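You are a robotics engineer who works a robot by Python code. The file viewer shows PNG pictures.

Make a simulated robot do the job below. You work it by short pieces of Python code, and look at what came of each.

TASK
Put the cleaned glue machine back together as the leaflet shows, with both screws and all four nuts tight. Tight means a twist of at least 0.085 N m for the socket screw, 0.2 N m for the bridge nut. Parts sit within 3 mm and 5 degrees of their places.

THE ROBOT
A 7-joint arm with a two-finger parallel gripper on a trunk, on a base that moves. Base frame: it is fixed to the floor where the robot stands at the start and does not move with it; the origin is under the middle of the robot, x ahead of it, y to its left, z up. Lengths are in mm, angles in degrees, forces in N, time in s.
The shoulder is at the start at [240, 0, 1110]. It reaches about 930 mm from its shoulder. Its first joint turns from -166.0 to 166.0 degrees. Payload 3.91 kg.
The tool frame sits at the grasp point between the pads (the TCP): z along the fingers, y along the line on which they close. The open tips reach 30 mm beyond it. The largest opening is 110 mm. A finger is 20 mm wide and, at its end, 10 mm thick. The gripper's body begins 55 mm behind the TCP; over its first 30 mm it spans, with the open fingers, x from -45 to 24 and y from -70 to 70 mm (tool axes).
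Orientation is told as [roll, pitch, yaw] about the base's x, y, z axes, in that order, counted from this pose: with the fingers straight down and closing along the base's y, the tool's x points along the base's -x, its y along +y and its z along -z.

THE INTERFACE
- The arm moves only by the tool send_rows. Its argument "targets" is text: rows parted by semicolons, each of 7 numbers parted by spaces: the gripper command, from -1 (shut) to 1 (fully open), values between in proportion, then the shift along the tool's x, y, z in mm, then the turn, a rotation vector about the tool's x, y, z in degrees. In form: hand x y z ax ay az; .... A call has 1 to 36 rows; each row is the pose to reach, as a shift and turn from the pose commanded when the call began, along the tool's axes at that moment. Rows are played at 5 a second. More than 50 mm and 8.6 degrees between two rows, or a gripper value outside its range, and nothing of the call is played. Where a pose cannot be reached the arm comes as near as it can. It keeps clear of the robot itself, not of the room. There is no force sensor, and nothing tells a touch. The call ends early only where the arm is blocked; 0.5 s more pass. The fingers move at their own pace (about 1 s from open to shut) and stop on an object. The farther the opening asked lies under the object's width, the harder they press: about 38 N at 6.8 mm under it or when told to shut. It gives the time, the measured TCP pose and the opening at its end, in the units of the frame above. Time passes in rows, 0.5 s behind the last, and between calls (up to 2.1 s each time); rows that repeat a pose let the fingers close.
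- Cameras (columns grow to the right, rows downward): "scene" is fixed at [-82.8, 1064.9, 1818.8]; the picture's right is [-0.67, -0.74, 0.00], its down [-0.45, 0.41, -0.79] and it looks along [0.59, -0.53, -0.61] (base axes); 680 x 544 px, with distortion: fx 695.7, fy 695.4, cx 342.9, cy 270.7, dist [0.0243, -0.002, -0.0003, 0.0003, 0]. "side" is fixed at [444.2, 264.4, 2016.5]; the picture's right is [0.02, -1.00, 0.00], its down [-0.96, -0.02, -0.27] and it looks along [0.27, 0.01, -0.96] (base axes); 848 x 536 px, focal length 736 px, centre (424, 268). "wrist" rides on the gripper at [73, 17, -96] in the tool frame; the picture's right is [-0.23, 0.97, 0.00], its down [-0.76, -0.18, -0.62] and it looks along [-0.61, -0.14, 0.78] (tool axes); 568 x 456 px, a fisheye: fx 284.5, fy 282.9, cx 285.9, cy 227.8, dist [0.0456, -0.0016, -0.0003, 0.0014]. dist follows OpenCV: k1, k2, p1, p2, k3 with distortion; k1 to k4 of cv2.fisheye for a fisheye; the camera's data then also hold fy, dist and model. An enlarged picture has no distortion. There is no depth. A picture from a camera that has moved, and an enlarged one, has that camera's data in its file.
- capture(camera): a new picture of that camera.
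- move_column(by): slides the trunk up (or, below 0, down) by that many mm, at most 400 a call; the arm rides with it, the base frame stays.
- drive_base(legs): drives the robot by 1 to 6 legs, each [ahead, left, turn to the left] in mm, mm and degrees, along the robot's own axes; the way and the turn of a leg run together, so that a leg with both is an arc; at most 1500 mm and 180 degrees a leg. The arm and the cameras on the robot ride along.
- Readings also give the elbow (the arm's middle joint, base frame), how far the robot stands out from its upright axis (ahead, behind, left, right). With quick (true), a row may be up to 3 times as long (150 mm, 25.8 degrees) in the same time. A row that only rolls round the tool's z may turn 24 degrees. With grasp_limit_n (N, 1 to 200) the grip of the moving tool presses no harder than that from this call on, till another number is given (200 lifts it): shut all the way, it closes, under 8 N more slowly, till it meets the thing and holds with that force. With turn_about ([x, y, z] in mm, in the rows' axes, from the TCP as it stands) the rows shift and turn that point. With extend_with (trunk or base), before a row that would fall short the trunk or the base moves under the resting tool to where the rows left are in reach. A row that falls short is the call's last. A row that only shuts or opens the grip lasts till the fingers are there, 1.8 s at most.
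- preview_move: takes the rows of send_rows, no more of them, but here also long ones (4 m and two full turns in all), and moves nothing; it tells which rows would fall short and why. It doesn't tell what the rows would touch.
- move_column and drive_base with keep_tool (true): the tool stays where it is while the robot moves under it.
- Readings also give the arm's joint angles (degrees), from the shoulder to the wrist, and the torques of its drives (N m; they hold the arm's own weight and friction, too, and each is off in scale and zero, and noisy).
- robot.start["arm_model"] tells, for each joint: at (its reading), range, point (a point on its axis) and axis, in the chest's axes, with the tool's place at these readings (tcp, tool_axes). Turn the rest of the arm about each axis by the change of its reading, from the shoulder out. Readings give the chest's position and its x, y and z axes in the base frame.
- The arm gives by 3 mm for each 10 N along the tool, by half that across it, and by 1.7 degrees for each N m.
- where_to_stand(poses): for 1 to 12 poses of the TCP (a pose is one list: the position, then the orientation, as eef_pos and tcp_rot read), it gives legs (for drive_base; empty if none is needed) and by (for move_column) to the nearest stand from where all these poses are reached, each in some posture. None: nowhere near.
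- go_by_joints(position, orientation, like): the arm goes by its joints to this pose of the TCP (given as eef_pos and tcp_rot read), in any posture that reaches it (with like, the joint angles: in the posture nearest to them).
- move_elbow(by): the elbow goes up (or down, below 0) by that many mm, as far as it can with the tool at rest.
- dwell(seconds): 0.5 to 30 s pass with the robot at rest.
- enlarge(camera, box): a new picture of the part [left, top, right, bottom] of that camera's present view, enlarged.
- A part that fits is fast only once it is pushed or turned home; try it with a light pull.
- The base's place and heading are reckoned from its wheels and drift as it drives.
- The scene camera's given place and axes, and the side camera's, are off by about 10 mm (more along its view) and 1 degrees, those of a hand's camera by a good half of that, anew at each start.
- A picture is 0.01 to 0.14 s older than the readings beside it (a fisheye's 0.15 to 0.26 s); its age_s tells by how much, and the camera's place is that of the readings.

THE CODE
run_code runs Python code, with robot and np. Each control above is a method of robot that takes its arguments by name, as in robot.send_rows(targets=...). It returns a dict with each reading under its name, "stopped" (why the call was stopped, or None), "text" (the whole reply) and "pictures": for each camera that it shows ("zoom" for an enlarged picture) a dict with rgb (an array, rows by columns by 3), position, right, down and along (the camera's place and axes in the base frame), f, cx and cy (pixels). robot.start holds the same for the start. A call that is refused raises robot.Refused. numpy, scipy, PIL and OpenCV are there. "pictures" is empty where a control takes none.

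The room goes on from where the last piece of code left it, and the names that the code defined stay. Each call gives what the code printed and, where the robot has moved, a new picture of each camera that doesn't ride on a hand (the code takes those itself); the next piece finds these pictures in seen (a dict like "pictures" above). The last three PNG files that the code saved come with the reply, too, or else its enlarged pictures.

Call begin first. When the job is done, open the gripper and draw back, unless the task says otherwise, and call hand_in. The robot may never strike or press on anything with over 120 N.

Request:
begin()

```text
The code runs in /workdir/runs/start0.
t: 0.0
eef_pos: [512.6, -211.4, 1162.7]
tcp_rot: [0.0, -0.1, 0.1]
opening: 110.0
joint angles: [-25.7, 106.4, 56.6, 118.0, 58.1, 109.5, 77.1]
joint torques: [0.07, 12.34, -7.97, -3.76, -0.02, -0.13, 0.03]
elbow: [557.4, 121.9, 1232.8]
trunk travel left (down, up): [-625.0, 57.0]
robot x, y, heading: [0.8, -2.3, 0.2]
stands out: [630.0, 340.0, 340.0, 340.0]
chest position: [139.0, 0.4, 1108.8]
chest axes: [[1.0, 0.0, 0.0], [0.0, 1.0, 0.0], [0.0, 0.0, 1.0]]
at 0 s; pictures: scene, side
```

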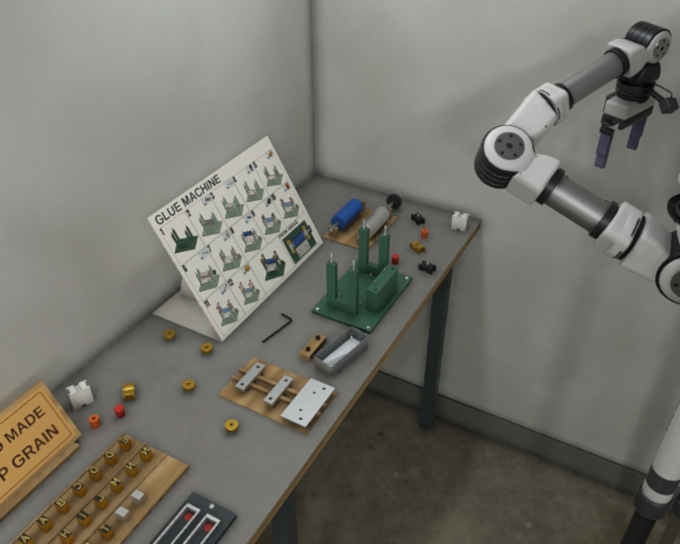

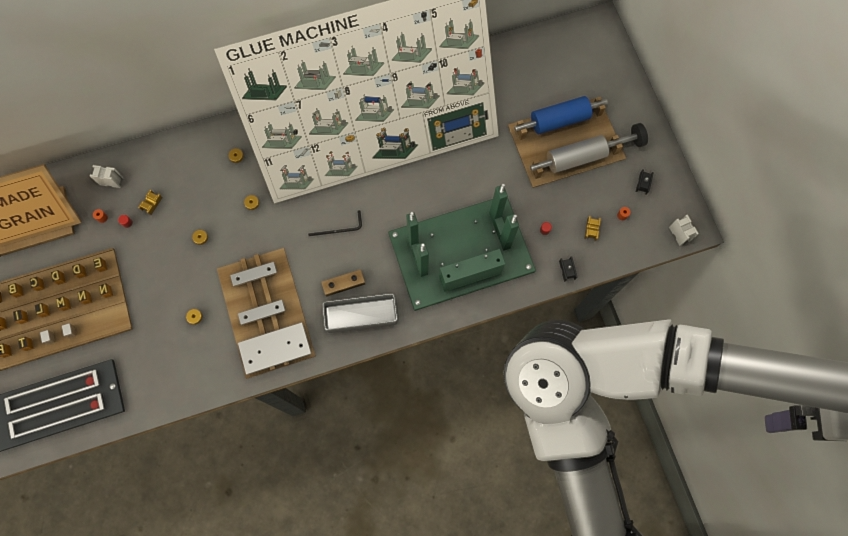

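```python
import json
print({k:v for k,v in robot.start.items() if k not in ('pictures',)})
from PIL import Image
def save(p,name):
    Image.fromarray(np.asarray(p['rgb']).astype(np.uint8)).save(name)
r=robot.enlarge(camera='side',box=[210,0,510,210])
print(r['text']); print({k:v for k,v in r['pictures']['zoom'].items() if k!='rgb'}, r['pictures']['zoom']['rgb'].shape)
save(r['pictures']['zoom'],'a.png')
r=robot.enlarge(camera='scene',box=[140,130,330,340])
save(r['pictures']['zoom'],'b.png')
r=robot.capture(camera='wrist')
save(r['pictures']['wrist'],'c.png')
print({k:v for k,v in r['pictures']['wrist'].items() if k!='rgb'})
```

```text
{'stopped': None, 'text': 't: 0.0\neef_pos: [512.6, -211.4, 1162.7]\ntcp_rot: [0.0, -0.1, 0.1]\nopening: 110.0\njoint angles: [-25.7, 106.4, 56.6, 118.0, 58.1, 109.5, 77.1]\njoint torques: [0.07, 12.34, -7.97, -3.76, -0.02, -0.13, 0.03]\nelbow: [557.4, 121.9, 1232.8]\ntrunk travel left (down, up): [-625.0, 57.0]\nrobot x, y, heading: [0.8, -2.3, 0.2]\nstands out: [630.0, 340.0, 340.0, 340.0]\nchest position: [139.0, 0.4, 1108.8]\nchest axes: [[1.0, 0.0, 0.0], [0.0, 1.0, 0.0], [0.0, 0.0, 1.0]]', 't': 0.0, 'eef_pos': [512.6, -211.4, 1162.7], 'tcp_rot': [0.0, -0.1, 0.1], 'opening': 110.0, 'joint angles': [-25.7, 106.4, 56.6, 118.0, 58.1, 109.5, 77.1], 'joint torques': [0.07, 12.34, -7.97, -3.76, -0.02, -0.13, 0.03], 'elbow': [557.4, 121.9, 1232.8], 'trunk travel left (down, up)': [-625.0, 57.0], 'robot x, y, heading': [0.8, -2.3, 0.2], 'stands out': [630.0, 340.0, 340.0, 340.0], 'chest position': [139.0, 0.4, 1108.8], 'chest axes': [[1.0, 0.0, 0.0], [0.0, 1.0, 0.0], [0.0, 0.0, 1.0]], 'arm_model': {'at': [-25.65, 106.44, 56.56, 117.98, 58.11, 109.49, 77.1], 'range': [[-164.0, 164.0], [-66.0, 124.0], [-147.0, 147.0], [2.0, 147.0], [-164.0,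 164.0], [-115.0, 115.0], [-172.0, 172.0]], 'point': [[100.0, 0.0, 100.0], [100.0, 0.0, 0.0], [193.4, 44.8, 30.6], [419.0, 120.6, 120.5], [425.3, 14.1, 176.6], [373.8, -210.8, 258.3], [373.8, -210.8, 188.3]], 'axis': [[0.0, 0.0, -1.0], [0.4329, -0.9014, 0.0], [0.8646, 0.4152, 0.283], [0.4515, -0.3945, -0.8003], [-0.2107, -0.9187, 0.334], [0.9747, -0.2236, 0.0], [-0.0001, -0.0004, -1.0]], 'slides': [False, False, False, False, False, False, False], 'tcp': [373.7, -210.9, 53.3], 'tool_axes': [[-1.0, 0.0004, 0.0001], [0.0004, 1.0, -0.0004], [-0.0001, -0.0004, -1.0]]}}
2.55 times; it has an f, cx and cy of its own
{'position': array([ 444.2,  264.4, 2016.5]), 'right': array([ 0.0213, -0.9998,  0.    ]), 'down': array([-0.9616, -0.0205, -0.2736]), 'along': array([ 0.2735,  0.0058, -0.9618]), 'f': 1879.4, 'cx': 587.4, 'cy': 684.0, 'age_s': 0.101} (536, 848, 3)
{'position': array([ 441.2, -195.3, 1259.3]), 'right': array([ 2.263e-01,  9.741e-01, -6.000e-04]), 'down': array([ 0.7623, -0.1767,  0.6227]), 'along': array([ 0.6064, -0.1414, -0.7825]), 'f': 284.5, 'cx': 285.9, 'cy': 227.8, 'fy': 282.9, 'dist': array([ 0.0456, -0.0016, -0.0003,  0.0014]), 'model': 'fisheye', 'age_s': 0.19}
at 0 s; pictures: a.png, b.png, c.png
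```

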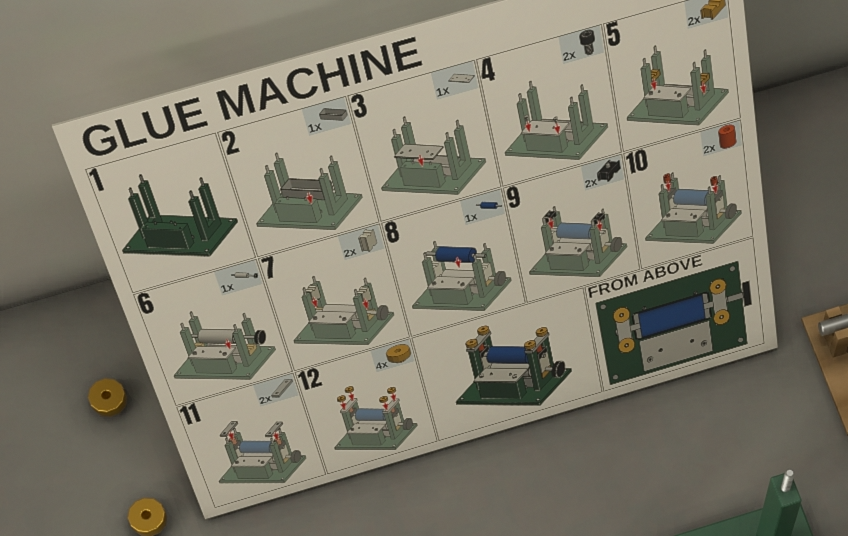

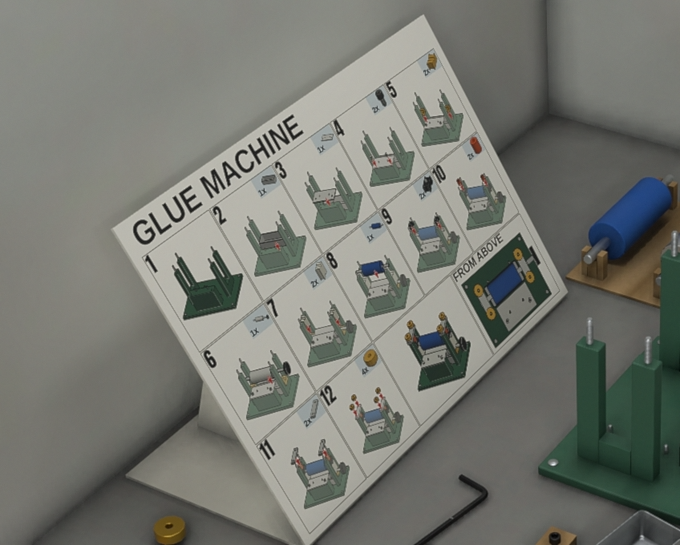

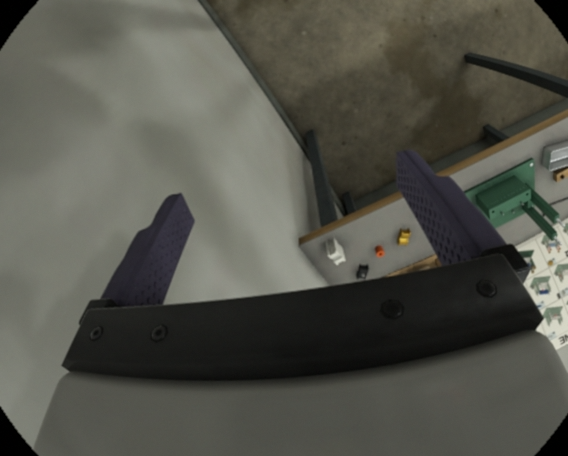

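```python
def zoom(cam,box,name=None):
    r=robot.enlarge(camera=cam,box=box); p=r['pictures']['zoom']
    if name: save(p,name)
    return p
zoom('side',[222,30,352,112],'a.png')
zoom('side',[328,8,448,84],'b.png')
zoom('side',[380,0,500,76],'c.png')
```

```text
at 0 s; pictures: a.png, b.png, c.png
```

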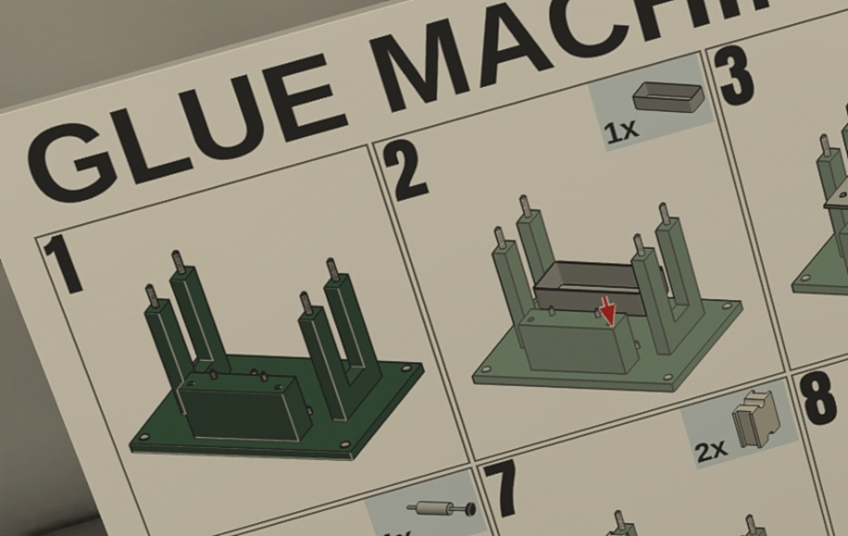

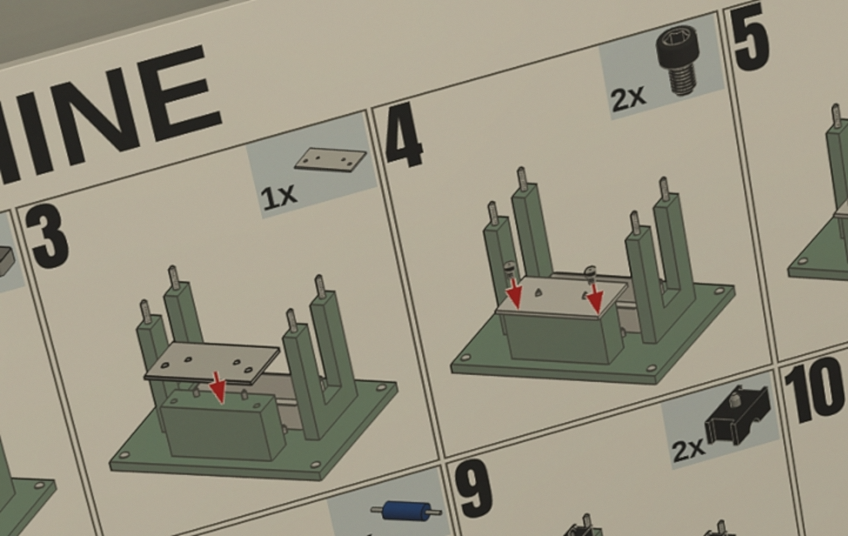

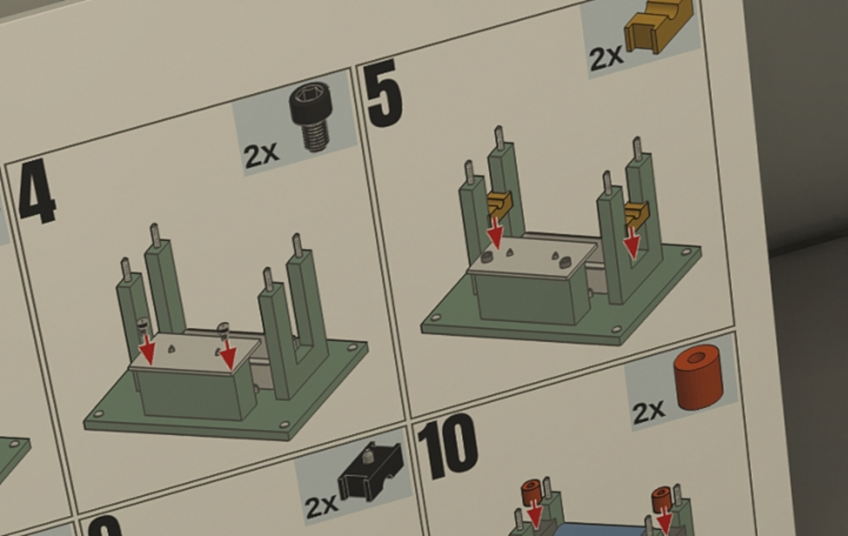

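```python
zoom('side',[245,80,365,156],'a.png')
zoom('side',[345,55,495,135],'b.png')
zoom('side',[255,130,375,206],'c.png')
```

```text
at 0 s; pictures: a.png, b.png, c.png
```

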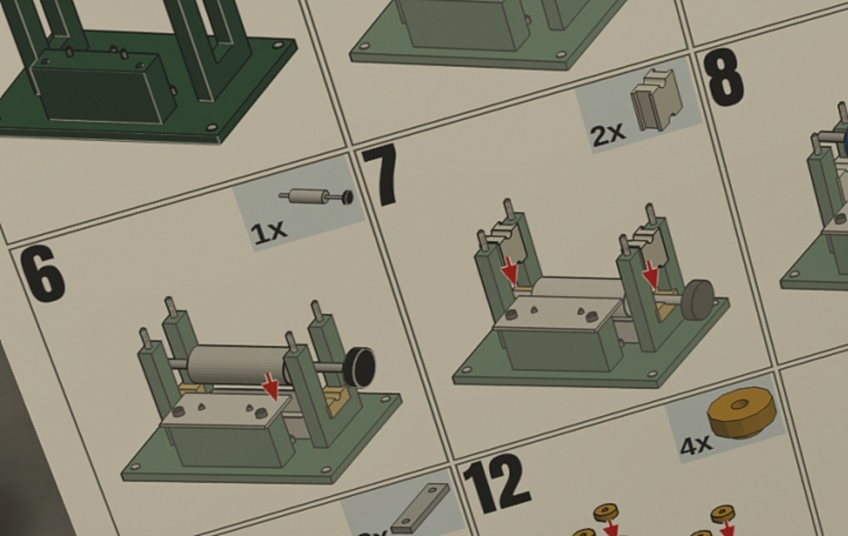

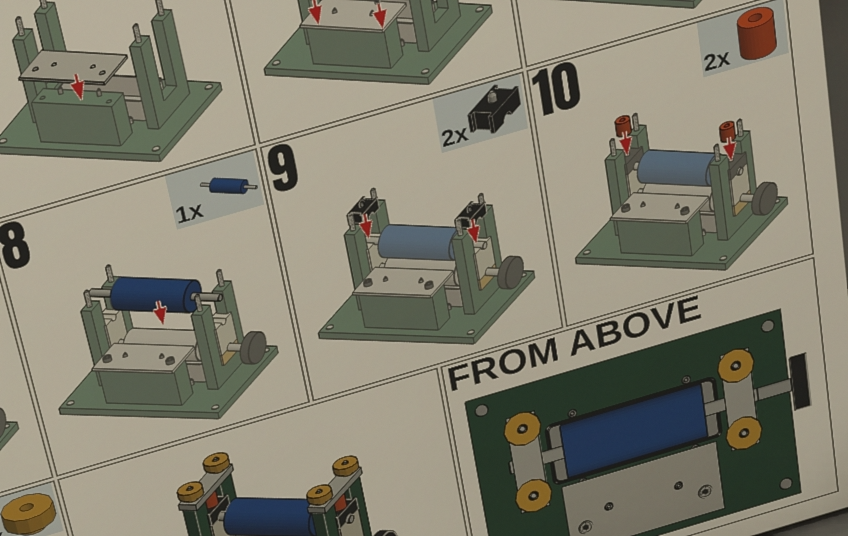

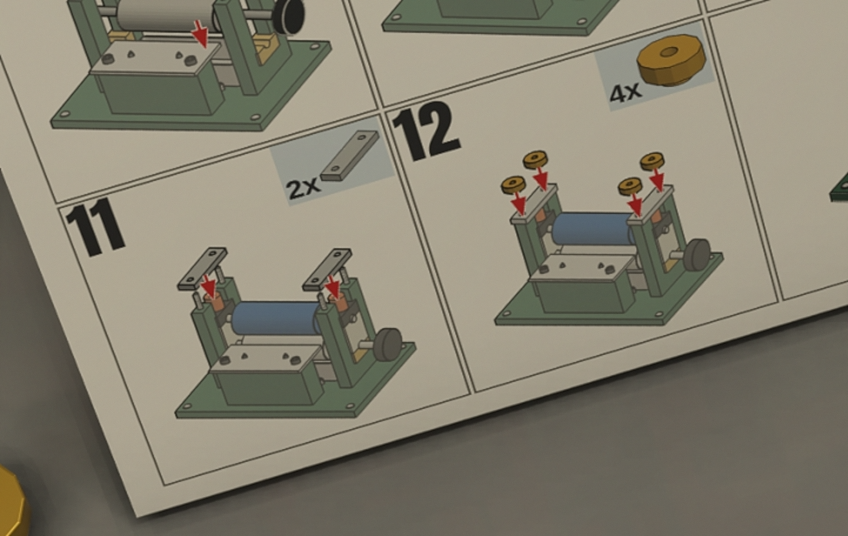

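```python
zoom('side',[365,92,495,174],'a.png')
zoom('side',[370,175,570,315],'b.png')
zoom('scene',[300,210,420,340],'c.png')
```

```text
at 0 s; pictures: a.png, b.png, c.png
```

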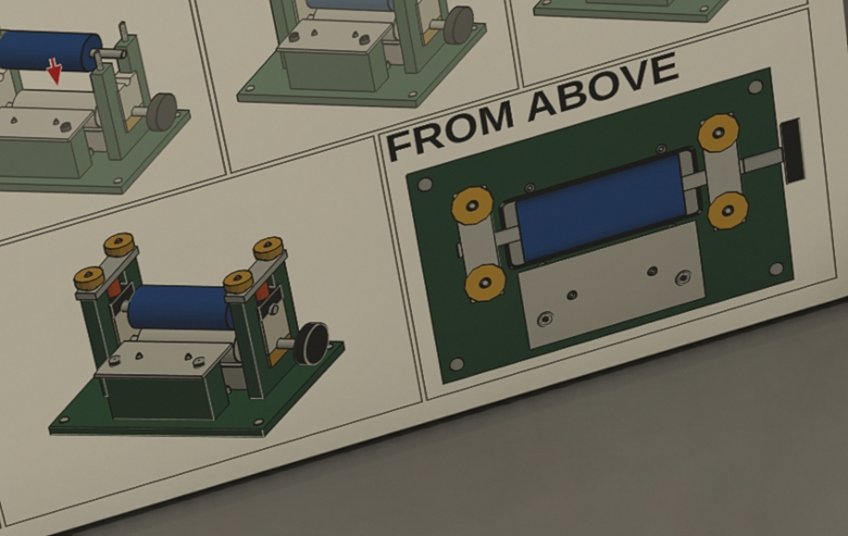

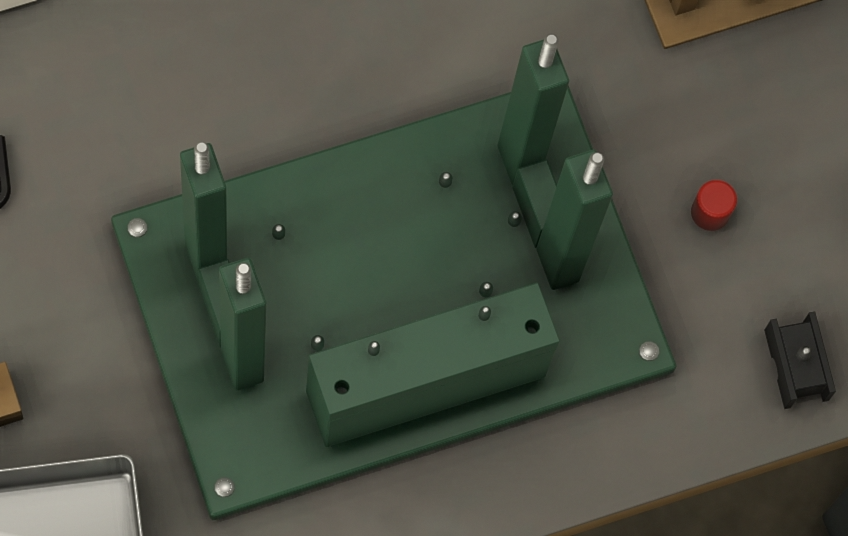

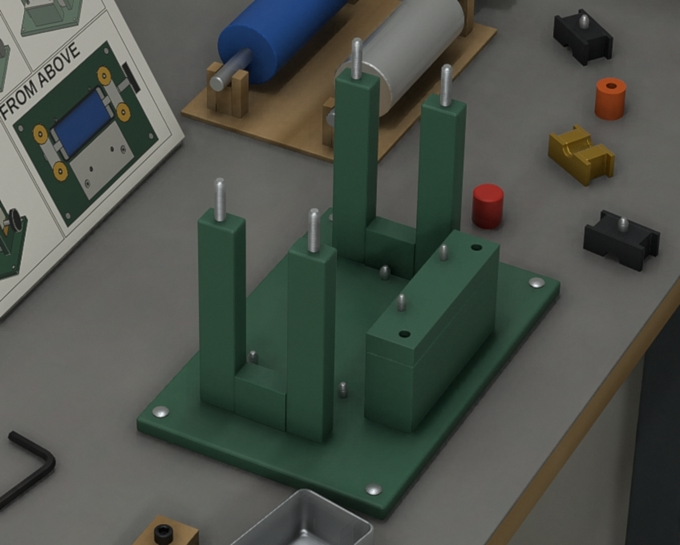

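```python
zoom('side',[520,160,720,290],'a.png')
zoom('side',[495,85,665,195],'b.png')
zoom('scene',[380,190,480,280],'c.png')
```

```text
at 0 s; pictures: a.png, b.png, c.png
```

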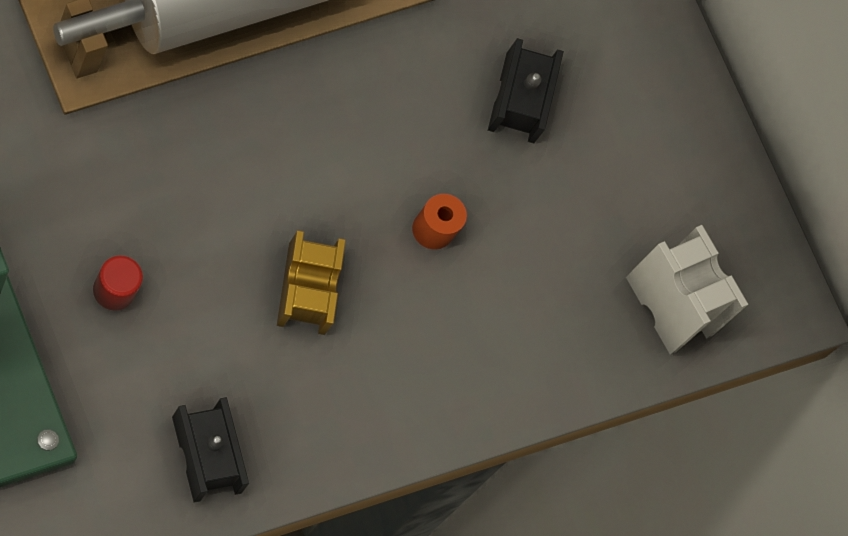

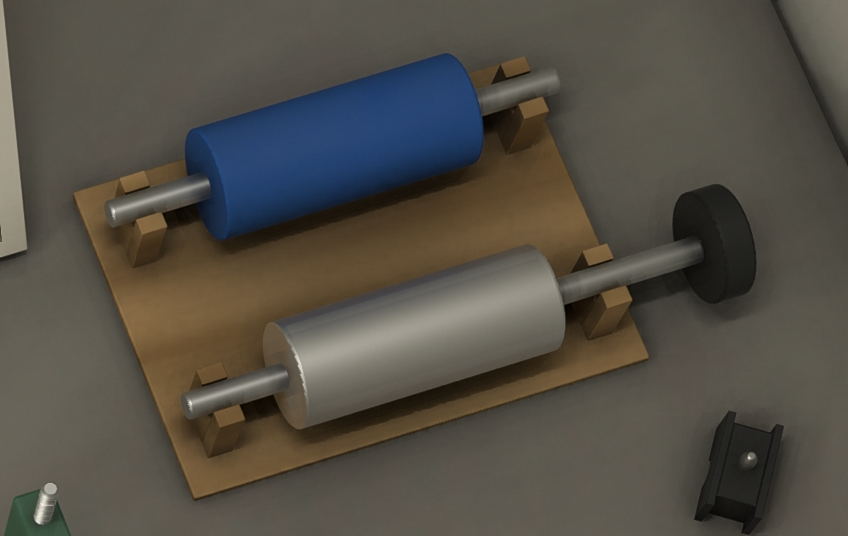

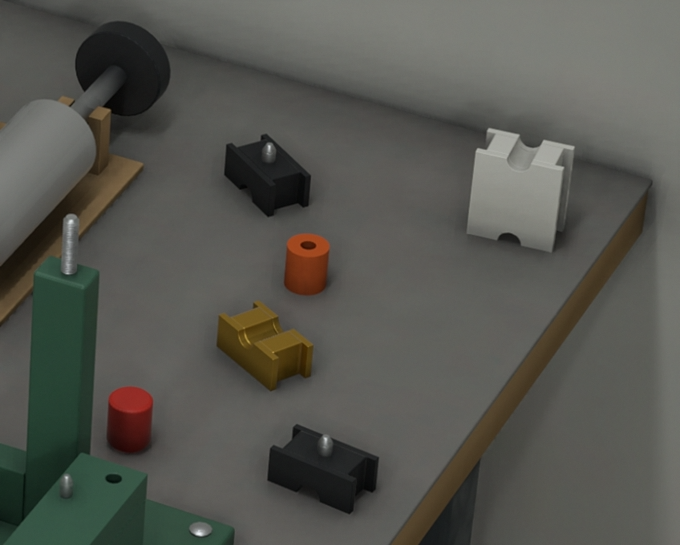

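```python
zoom('side',[200,200,420,385],'a.png')
zoom('side',[75,140,275,260],'b.png')
zoom('scene',[210,305,380,445],'c.png')
```

```text
at 0 s; pictures: a.png, b.png, c.png
```

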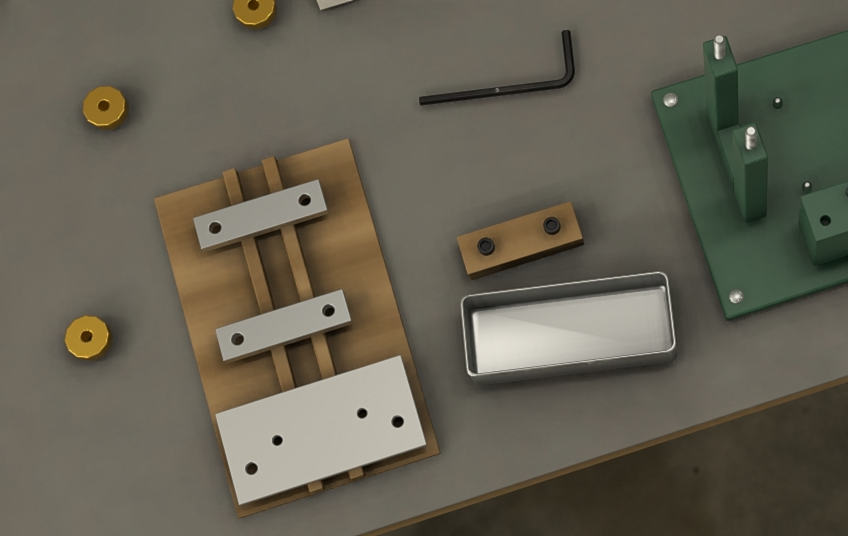

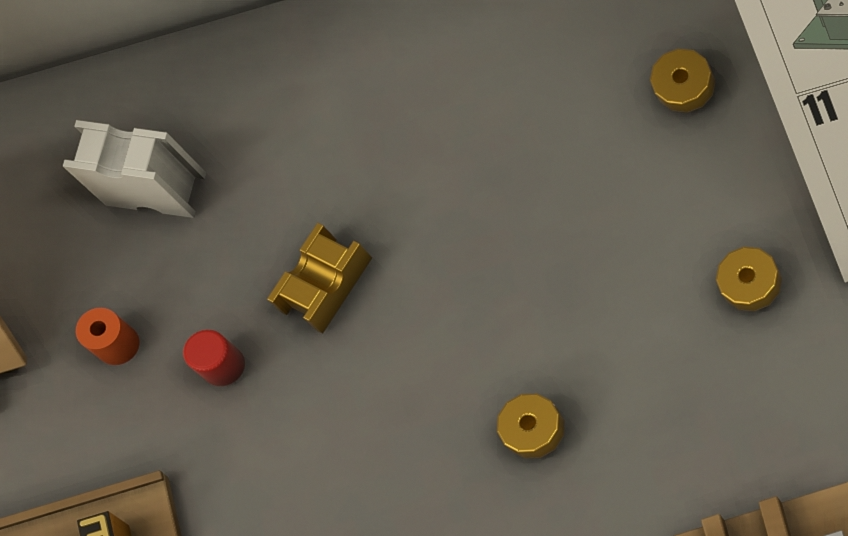

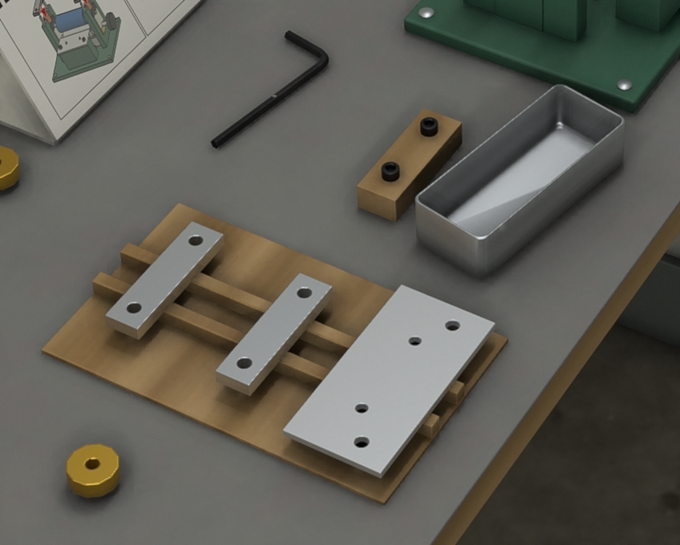

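```python
zoom('scene',[55,360,155,440],'a.png')
zoom('scene',[290,320,370,384],'b.png')
zoom('scene',[315,180,415,260],'c.png')
```

```text
at 0 s; pictures: a.png, b.png, c.png
```

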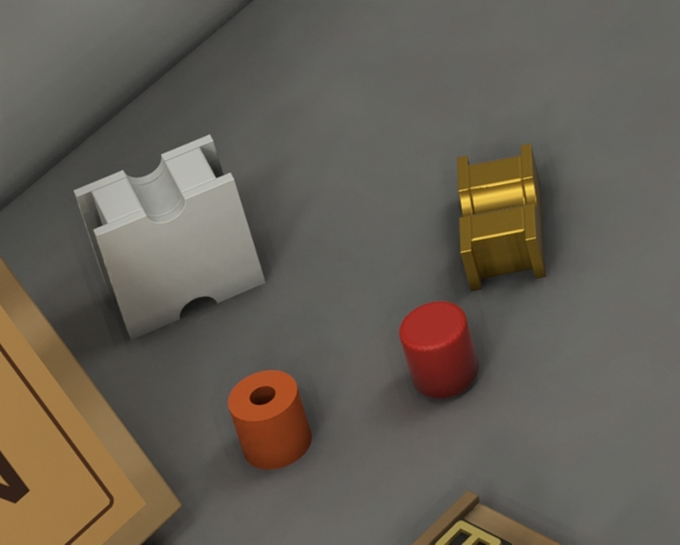

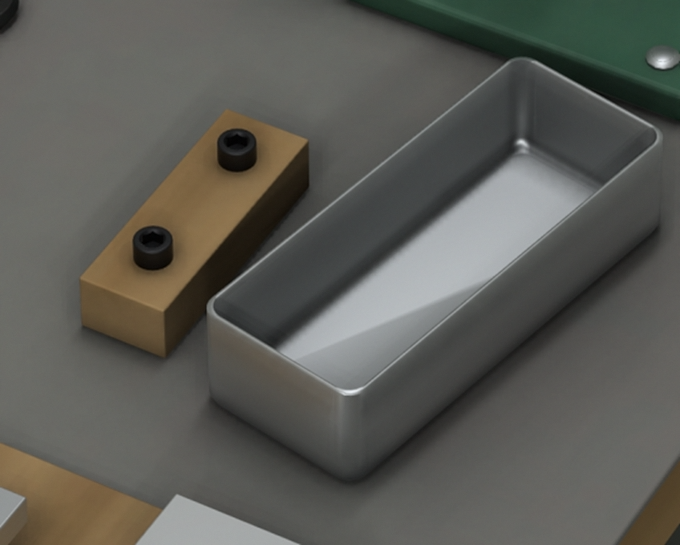

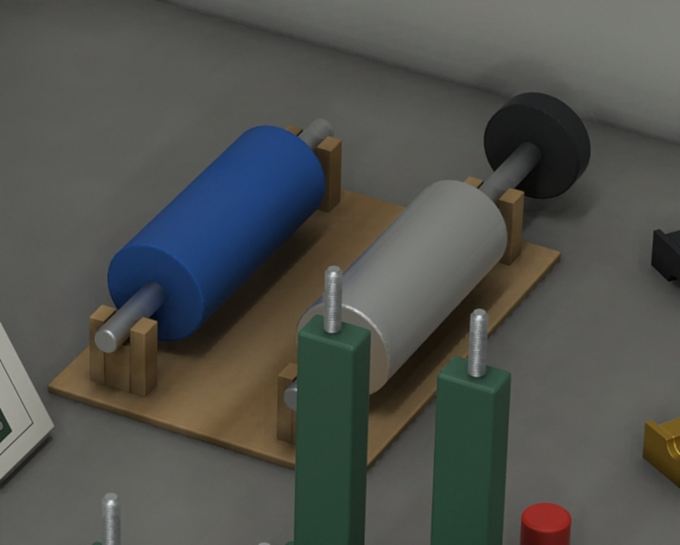

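```python
import cv2, time
from scipy.spatial.transform import Rotation as Rot
from scipy.optimize import least_squares
np.set_printoptions(precision=2,suppress=True,linewidth=160)
def camR(p):
    M=np.array([p['right'],p['down'],p['along']],float).T
    u,s,vt=np.linalg.svd(M); return u@vt
def pixdir(p,uv):
    uv=np.array(uv,float); f=p['f']; fy=p.get('fy',f)
    if p.get('dist') is not None:
        K=np.array([[f,0,p['cx']],[0,fy,p['cy']],[0,0,1.]])
        if p.get('model')=='fisheye':
            n=cv2.fisheye.undistortPoints(uv.reshape(1,1,2),K,np.array(p['dist'],float)).ravel()
        else: n=cv2.undistortPoints(uv.reshape(1,1,2),K,np.array(p['dist'],float)).ravel()
    else: n=np.array([(uv[0]-p['cx'])/f,(uv[1]-p['cy'])/fy])
    d=np.array([n[0],n[1],1.]); return d/np.linalg.norm(d)
def ray0(p,uv): return np.array(p['position'],float),camR(p)@pixdir(p,uv)
def tri(rays):
    A=np.zeros((3,3));b=np.zeros(3)
    for o,d in rays:
        M=np.eye(3)-np.outer(d,d);A+=M;b+=M@o
    X=np.linalg.solve(A,b)
    return X,np.array([np.linalg.norm(np.cross(X-o,d)) for o,d in rays])
def onz(r,z):
    o,d=r; return o+d*(z-o[2])/d[2]
S0=robot.start['pictures']
zs=zoom('side',[370,175,570,315]); zc=zoom('scene',[300,210,420,340])
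pairs={'studBL':((202,147),(219,181)),'studFL':((243,268),(314,211)),'studBR':((551,39),(356,41)),'studFR':((597,158),(446,67)),
'rivBL':((137,227),(161,411)),'rivFL':((223,487),(373,489)),'rivFR':((649,350),(537,282)),'holeL':((341,386),(404,334)),'holeR':((532,326),(476,247))}
for k,(a,b) in pairs.items(): print(k,*tri([ray0(zs,a),ray0(zc,b)]))
print(tri([ray0(S0['side'],(722,243)),ray0(S0['scene'],(481,220))]))
for z in (750,):
  for k,uv in dict(edge0=(0,477),edge1=(722,243),back=(612,0),whiteL=(108,180),whiteR=(682,233),nut=(236,156),nut2=(194,317),leafL=(275,202),leafR=(498,137),blue=(560,120)).items(): print(k,onz(ray0(S0['side'],uv),z))
```

```text
studBL [830.24 286.52 940.87] [8.54 8.54]
studFL [778.86 268.66 941.31] [8.85 8.85]
studBR [880.37 144.34 938.45] [9.42 9.42]
studFR [829.07 126.16 938.55] [9.33 9.33]
rivBL [843.61 318.57 796.29] [8.82 8.82]
rivFL [723.22 276.58 795.19] [8.88 8.88]
rivFR [790.41  85.27 791.9 ] [10.14 10.14]
holeL [754.78 226.24 852.69] [9.22 9.22]
holeR [783.41 144.23 851.43] [9.47 9.47]
(array([ 845.6 , -260.75,  773.55]), array([10.93, 10.93]))
edge0 [429.95 965.83 750.  ]
edge1 [ 862.76 -264.94  750.  ]
back [1368.06  -91.05  750.  ]
whiteL [961.24 860.52 750.  ]
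whiteR [ 880.28 -194.15  750.  ]
nut [1014.48  628.02  750.  ]
nut2 [706.38 673.73 750.  ]
leafL [924.43 548.11 750.  ]
leafR [1063.82  138.16  750.  ]
blue [1101.65   20.37  750.  ]
at 0 s; pictures: 023_zoom.png, 024_zoom.png
```

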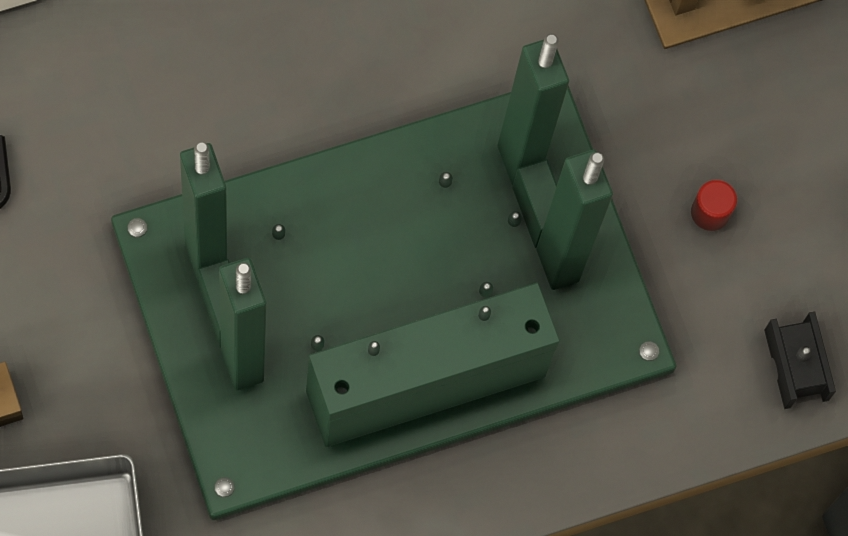

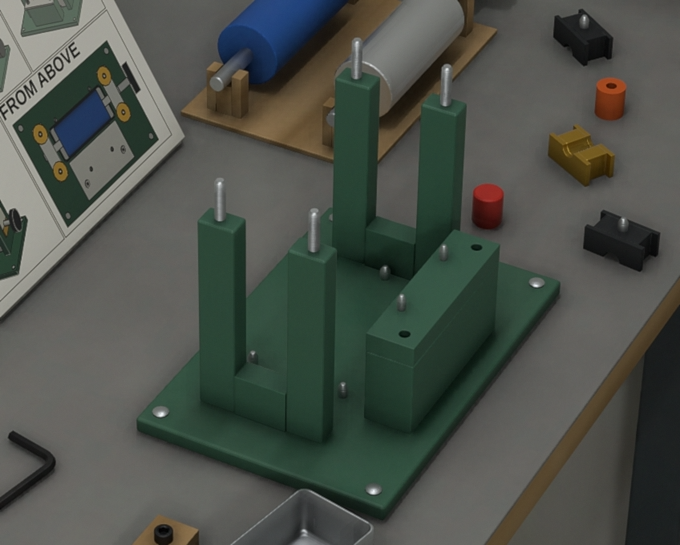

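```python
TH=np.radians(19.4)
def Rz(a): return Rot.from_euler('z',a,degrees=True).as_matrix()
def uv_(p): return Rz(-19.4)@np.array(p,float)
for k,(a,b) in dict(leafTL=((215,48),(148,216)),leafBL=((275,202),(223,340)),leafBR=((498,137),(323,241)),corner=((722,243),(481,220)),back=((612,0),(315,174))).items():
    X,e=tri([ray0(S0['side'],a),ray0(S0['scene'],b)]); print(k,X,uv_(X),e)
for k,uv in dict(edge0=(0,477),edge1=(722,243),whiteL=(108,180),orL=(100,216),whiteR=(682,233),nut=(236,156),nut2=(194,317),blue=(560,120),tray=(360,314),plate=(275,350),blk=(644,182)).items(): print(k,uv_(onz(ray0(S0['side'],uv),780)))
R0=np.diag([-1.,1,-1])
def rpy2R(r): return Rot.from_euler('xyz',r,degrees=True).as_matrix()@R0
def R2rpy(R): return Rot.from_matrix(R@R0).as_euler('xyz',degrees=True)
def brief(r): 
    print('t',r['t'],'pos',r['eef_pos'],'rot',r['tcp_rot'],'open',r['opening'],'q',r['joint angles'],'elbow',r['elbow'],'stopped',r['stopped'])
r=robot.drive_base(legs=[[0,0,10],[190,0,0],[0,0,9.2]]); print(r['text'])
```

```text
leafTL [1039.04  580.18 1063.05] [1172.76  202.11 1063.05] [6.32 6.32]
leafBL [900.72 533.07 793.96] [1026.65  203.62  793.96] [8.01 8.01]
leafBR [1033.36  138.11  795.82] [1020.57 -212.98  795.82] [8.74 8.74]
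corner [ 845.6  -260.75  773.55] [ 710.98 -526.82  773.55] [10.93 10.93]
back [1337.78  -88.98  775.52] [1232.27 -528.29  775.52] [11.44 11.44]
edge0 [721.15 752.4  780.  ]
edge1 [ 720.58 -521.35  780.  ]
whiteL [1176.25  483.13  780.  ]
orL [1112.58  510.51  780.  ]
whiteR [ 759.68 -461.84  780.  ]
nut [1149.88  251.75  780.  ]
nut2 [880.98 393.76 780.  ]
blue [1033.1  -336.09  780.  ]
tray [797.26 122.   780.  ]
plate [782.55 276.68 780.  ]
blk [ 870.41 -435.77  780.  ]
t: 3.1
eef_pos: [739.9, -1.6, 1162.9]
tcp_rot: [0.0, 0.0, 18.9]
opening: 110.0
joint angles: [-25.7, 106.4, 56.5, 118.0, 58.1, 109.5, 77.1]
joint torques: [0.09, 12.32, -7.81, -3.71, -0.03, -0.07, -0.07]
elbow: [675.7, 325.9, 1228.9]
trunk travel left (down, up): [-625.0, 57.0]
robot x, y, heading: [181.9, 33.3, 18.5]
stands out: [630.0, 340.0, 340.0, 340.0]
chest position: [317.1, 78.2, 1109.6]
chest axes: [[0.9459, 0.3246, 0.0001], [-0.3246, 0.9459, 0.0002], [0.0, -0.0002, 1.0]]
at 3 s; pictures: scene, side
```

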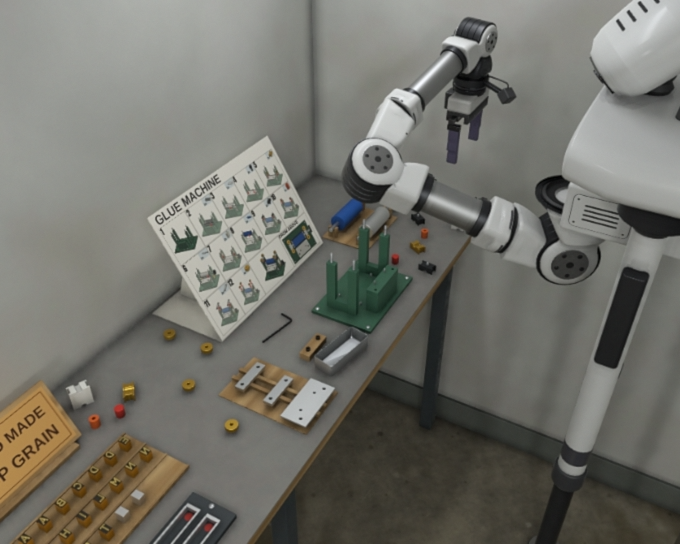

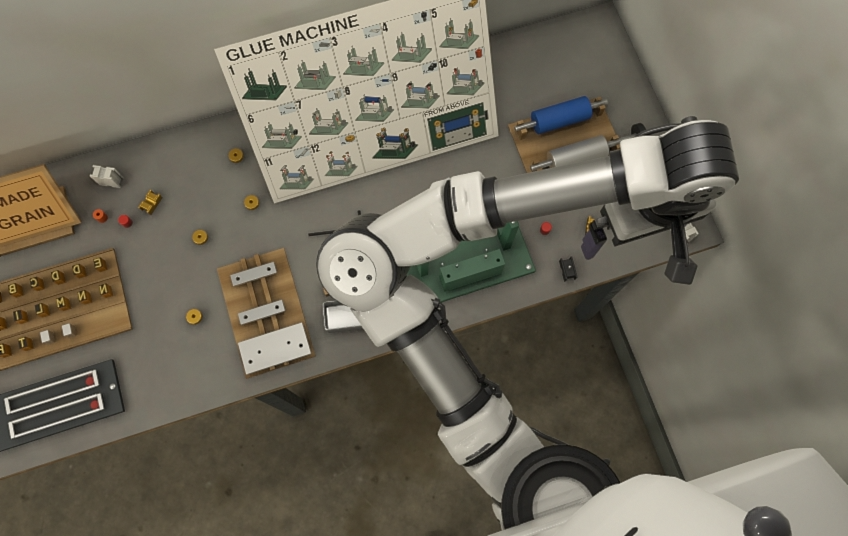

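```python
import pickle
from scipy.spatial.transform import Slerp
class St: pass
S=St()
S.Rw=Rz(-19.4); S.tw=np.zeros(3)      # odometry -> bench frame W
def toW(p): return S.Rw@np.array(p,float)+S.tw
def toB(p): return S.Rw.T@(np.array(p,float)-S.tw)
def meas(r): return toW(r['eef_pos']), S.Rw@rpy2R(r['tcp_rot'])
def Rt(yaw=0,pitch=0,roll=0): return Rz(yaw)@Rot.from_euler('xy',[roll,pitch],degrees=True).as_matrix()@R0
def rv(R): return Rot.from_matrix(R).as_rotvec(degrees=True)
def RV(v): return Rot.from_rotvec(v,degrees=True).as_matrix()
def sync(r):
    S.p,S.R=meas(r); S.last=r
sync(r); S.g=1.0; S.log=[]
def g_of(mm): return float(np.clip(mm/55.-1,-1,1))
def rows_for(wps,step=40,astep=7.5):
    rows=[];p0,Ra=S.p,S.R;g0=S.g
    for w in wps:
        p1=np.array(w[0],float) if w[0] is not None else p0
        Rb=w[1] if len(w)>1 and w[1] is not None else Ra
        g=w[2] if len(w)>2 and w[2] is not None else g0
        st=w[3] if len(w)>3 and w[3] else step
        d=rv(Ra.T@Rb); roll_only=np.linalg.norm(d[:2])<0.02 and np.linalg.norm(p1-p0)<0.02
        n=max(1,int(np.ceil(np.linalg.norm(p1-p0)/st-1e-6)),int(np.ceil(np.linalg.norm(d)/(w[4] if len(w)>4 else (20 if roll_only else astep))-1e-6)))
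        for i in range(1,n+1): rows.append((g,p0+(p1-p0)*i/n,Ra@RV(d*i/n)))
        p0,Ra,g0=p1,Rb,g
    return rows
def fmt(rows):
    return ';'.join(' '.join('%.4f'%x for x in [g,*(S.R.T@(p-S.p)),*rv(S.R.T@R)]) for g,p,R in rows)
def play(rows,quiet=False,**kw):
    for i in range(0,len(rows),36):
        ch=rows[i:i+36]
        r=robot.send_rows(targets=fmt(ch),**kw)
        S.last=r
        if r['stopped']:
            print('STOPPED',r['text']); sync(r); S.g=ch[-1][0]; raise RuntimeError('stopped')
        S.g,S.p,S.R=ch[-1]
    pm,Rm=meas(r); S.log.append((S.p.copy(),S.R.copy(),pm,Rm,r))
    if not quiet: print('t%.0f cmd'%r['t'],S.p,'dev',pm-S.p,'drot',rv(Rm@S.R.T),'open',r['opening'],'q',np.round(r['joint angles']).astype(int),'elb',toW(r['elbow']).round())
    return r
def path(wps,step=40,quiet=False,**kw): return play(rows_for(wps,step),quiet,**kw)
def go(p=None,R=None,g=None,step=40,quiet=False,**kw): return path([(p,R,g)],step,quiet,**kw)
def prev(wps):
    print(robot.preview_move(targets=fmt(rows_for(wps,step=150,astep=25)))['text'])
r=go([800,-80,1100],Rt(0)); print(r['text']); print(r['pictures'].keys())
w=robot.capture(camera='wrist'); save(w['pictures']['wrist'],'a.png'); print(w['text'], w.keys())
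z=zoom('wrist',[200,100,400,260],'b.png'); print({k:v for k,v in z.items() if k!='rgb'}); print({k:v for k,v in w['pictures']['wrist'].items() if k!='rgb'})
```

```text
t5 cmd [ 800.  -80. 1100.] dev [-0.9  -0.29 -0.5 ] drot [-0.3  0.3 -0.1] open 110.0 q [-57 106  67 119  64 101 112] elb [ 639.  236. 1223.]
t: 4.7
eef_pos: [780.4, 189.7, 1099.5]
tcp_rot: [-0.3, 0.3, 19.3]
opening: 110.0
joint angles: [-57.3, 106.2, 67.3, 119.3, 64.2, 100.6, 111.9]
joint torques: [0.0, 12.7, -8.94, -3.34, 0.1, -0.01, 0.03]
elbow: [524.5, 434.5, 1223.3]
joints allow a turn about the tool's z of: [60.0, -290.0]
trunk travel left (down, up): [-625.0, 57.0]
robot x, y, heading: [181.9, 33.3, 18.6]
stands out: [662.0, 340.0, 340.0, 340.0]
chest position: [317.4, 78.4, 1109.1]
chest axes: [[0.9458, 0.3248, -0.0003], [-0.3248, 0.9458, 0.0002], [0.0003, -0.0001, 1.0]]
dict_keys([])
taken dict_keys(['stopped', 'text', 'taken', 'pictures'])
{'position': array([ 705.9,  184.1, 1196. ]), 'right': array([-0.11,  0.99, -0.  ]), 'down': array([0.78, 0.09, 0.62]), 'along': array([ 0.62,  0.06, -0.78]), 'f': 729.0, 'cx': 240.5, 'cy': 424.5, 'age_s': 0.183}
{'position': array([ 705.9,  184.1, 1196. ]), 'right': array([-0.11,  0.99, -0.  ]), 'down': array([0.78, 0.09, 0.62]), 'along': array([ 0.62,  0.06, -0.78]), 'f': 284.5, 'cx': 285.9, 'cy': 227.8, 'fy': 282.9, 'dist': array([ 0.05, -0.  , -0.  ,  0.  ]), 'model': 'fisheye', 'age_s': 0.183}
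at 5 s; pictures: scene, side, a.png, b.png
```

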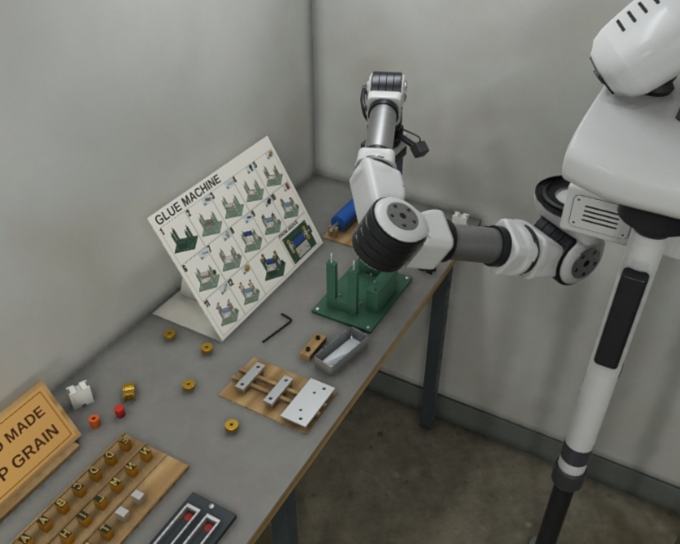

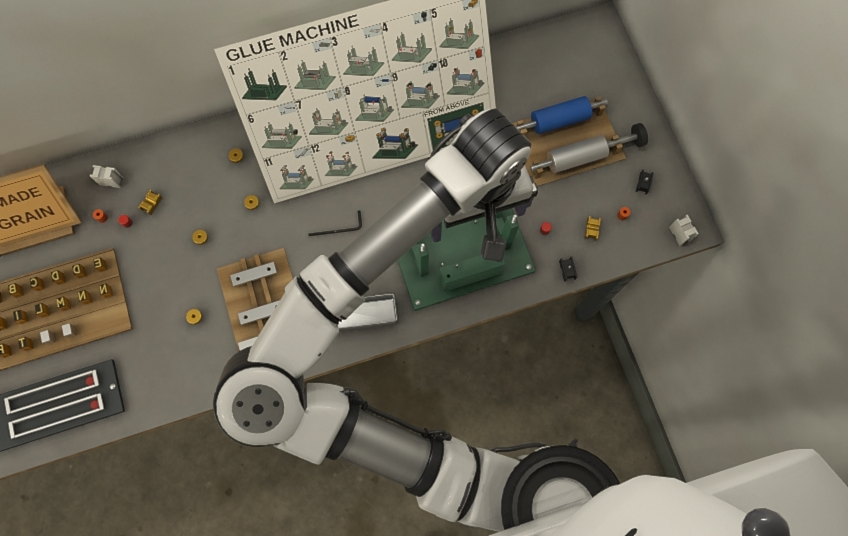

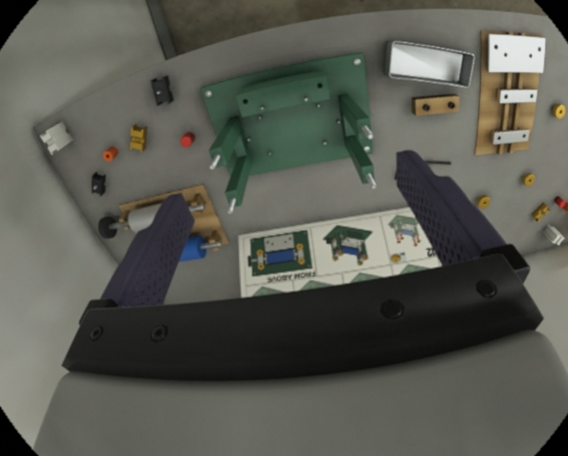

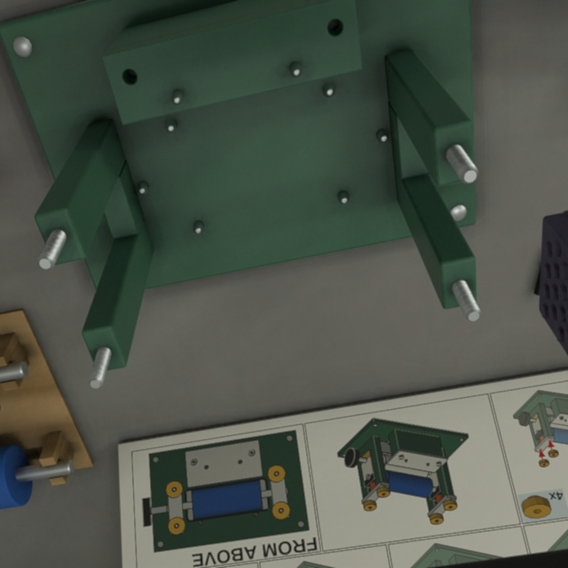

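```python
CAL={'wrist':np.zeros(6),'side':np.zeros(6),'scene':np.zeros(6)}   # dt (cam axes), dr (deg)
class View:
    def __init__(s,cam,p):
        s.cam=cam; s.d={k:v for k,v in p.items() if k!='rgb'}; s.rgb=np.asarray(p['rgb']).astype(np.uint8) if 'rgb' in p else None
        if cam=='wrist': s.Pn=toW(p['position']); s.Rn=S.Rw@camR(p)
        else: s.Pn=Rz(-19.4)@np.array(p['position'],float); s.Rn=Rz(-19.4)@camR(p)
        s.cmd=(S.p.copy(),S.R.copy()); s.meas=meas(S.last); s.q=S.last['joint angles']; s.fix=None
    def pose(s):
        if s.fix is not None: return s.fix
        c=CAL[s.cam]; return s.Pn+s.Rn@c[:3], s.Rn@RV(c[3:])
    def projc(s,Y):
        d=s.d; f=d['f']; fy=d.get('fy',f); Y=np.asarray(Y,float); sh=Y.shape[:-1]; Y=Y.reshape(-1,3)
        if d.get('dist') is None: n=Y[:,:2]/Y[:,2:]
        elif d.get('model')=='fisheye':
            r=np.linalg.norm(Y[:,:2],axis=1); th=np.arctan2(r,Y[:,2]); k=d['dist']
            td=th*(1+k[0]*th**2+k[1]*th**4+k[2]*th**6+k[3]*th**8); n=Y[:,:2]*(td/np.maximum(r,1e-9))[:,None]
        else:
            n=Y[:,:2]/Y[:,2:]; r2=(n**2).sum(1); k=d['dist']; n=n*(1+k[0]*r2+k[1]*r2**2)[:,None]
        return (n*[f,fy]+[d['cx'],d['cy']]).reshape(sh+(2,))
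    def proj(s,X):
        P,R=s.pose(); return s.projc((np.asarray(X,float)-P)@R)
    def ray(s,uv):
        P,R=s.pose(); return P,R@pixdir(s.d,uv)
    def onz(s,uv,z): return onz(s.ray(uv),z)
    def ortho(s,c,half,res,e1=(0,-1,0),e2=(-1,0,0)):
        h=np.broadcast_to(half,2); a=np.arange(-h[0],h[0]+1e-6,res); b=np.arange(-h[1],h[1]+1e-6,res)
        X=np.array(c,float)+a[None,:,None]*np.array(e1,float)+b[:,None,None]*np.array(e2,float)
        m=s.proj(X).astype(np.float32); return cv2.remap(s.rgb,m[...,0],m[...,1],cv2.INTER_CUBIC)
BASEV={}
def cap(cam):
    v=View(cam,robot.capture(camera=cam)['pictures'][cam]); BASEV[cam]=(v,S.last['t']); return v
SIZE={'wrist':(568,456),'side':(848,536),'scene':(680,544)}
def zbox(cam,box): return View(cam,robot.enlarge(camera=cam,box=[int(round(b)) for b in box])['pictures']['zoom'])
def shot(cam,X,rad):
    if cam not in BASEV or (cam=='wrist' and BASEV[cam][1]!=S.last['t']): cap(cam)
    v=BASEV[cam][0]; P,R=v.pose(); X=np.array(X,float); d=X-P; d/=np.linalg.norm(d)
    a=np.cross(d,[0.3,0.9,0.1]); a/=np.linalg.norm(a); b=np.cross(d,a); t=np.linspace(0,6.28,16)
    uv=v.proj(X+rad*(np.cos(t)[:,None]*a+np.sin(t)[:,None]*b)); lo=uv.min(0); hi=uv.max(0)
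    W_,H_=SIZE[cam]; c=(lo+hi)/2; h=np.maximum((hi-lo)/2,16)
    return zbox(cam,[max(0,c[0]-h[0]),max(0,c[1]-h[1]),min(W_,c[0]+h[0]),min(H_,c[1]+h[1])])
def sv(im,name):
    if isinstance(im,View): im=im.rgb
    Image.fromarray(im).save(name)
def hcat(ims,h=None):
    ims=[i.rgb if isinstance(i,View) else i for i in ims]; h=h or max(i.shape[0] for i in ims)
    return np.hstack([cv2.resize(i,(int(round(i.shape[1]*h/i.shape[0])),h),interpolation=cv2.INTER_AREA if i.shape[0]>h else cv2.INTER_CUBIC) if i.shape[0]!=h else i for i in ims])
np.set_printoptions(precision=2,suppress=True,linewidth=170)
vs=[]
for i in range(4):
    t0=time.time(); r=robot.dwell(seconds=1); S.last=r; v=zbox('wrist',[230,60,330,160]); vs.append(v)
    print(r['eef_pos'],r['tcp_rot'],r['joint angles'],r['joint torques'],v.d['position'],rv(v.Rn@vs[0].Rn.T),time.time()-t0, cv2.phaseCorrelate(vs[0].rgb[...,1].astype(float),v.rgb[...,1].astype(float)),v.d['f'])
r=go([760,200,1000],Rt(0))
sv(cap('wrist'),'a.png'); sv(shot('wrist',[830,275,800],110),'b.png')
```

```text
[780.7, 191.7, 1101.3] [-0.3, 0.2, 19.3] [-57.3, 106.2, 67.3, 119.3, 64.2, 100.6, 111.9] [0.01, 12.3, -8.66, -3.31, -0.05, -0.15, 0.0] [ 706.1  183.1 1196.9] [0. 0. 0.] 1.670372486114502 ((0.0, 0.0), 1.0) 1332.7
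[780.7, 191.7, 1101.3] [-0.3, 0.2, 19.3] [-57.3, 106.2, 67.3, 119.3, 64.2, 100.6, 111.9] [0.36, 12.31, -8.53, -3.0, -0.01, -0.14, 0.0] [ 706.1  183.1 1196.9] [-0.01  0.    0.  ] 1.5796489715576172 ((0.2313263869928619, -0.047900815248397066), 1.0219740759579203) 1332.7
[780.7, 191.7, 1101.3] [-0.3, 0.2, 19.3] [-57.3, 106.2, 67.3, 119.3, 64.2, 100.6, 111.9] [-0.02, 12.15, -8.96, -2.84, 0.0, -0.15, -0.03] [ 706.1  183.1 1196.9] [-0.01  0.    0.  ] 1.4625654220581055 ((0.16138859937723282, -0.013858959047183816), 1.019504942114249) 1332.7
[780.7, 191.7, 1101.3] [-0.3, 0.2, 19.3] [-57.3, 106.2, 67.3, 119.3, 64.2, 100.6, 111.9] [-0.16, 12.45, -9.03, -2.78, 0.01, -0.09, 0.05] [ 706.1  183.1 1196.9] [-0.01  0.    0.  ] 1.671537160873413 ((0.1558998820651709, -0.0218171493573891), 1.0220362691453304) 1332.7
t12 cmd [ 760.  200. 1000.] dev [1.1  0.47 0.6 ] drot [-0.3  0.2 -0.1] open 110.0 q [-96  96  78 120  79  97 154] elb [ 425.  324. 1154.]
at 12 s; pictures: scene, side, a.png, b.png
```

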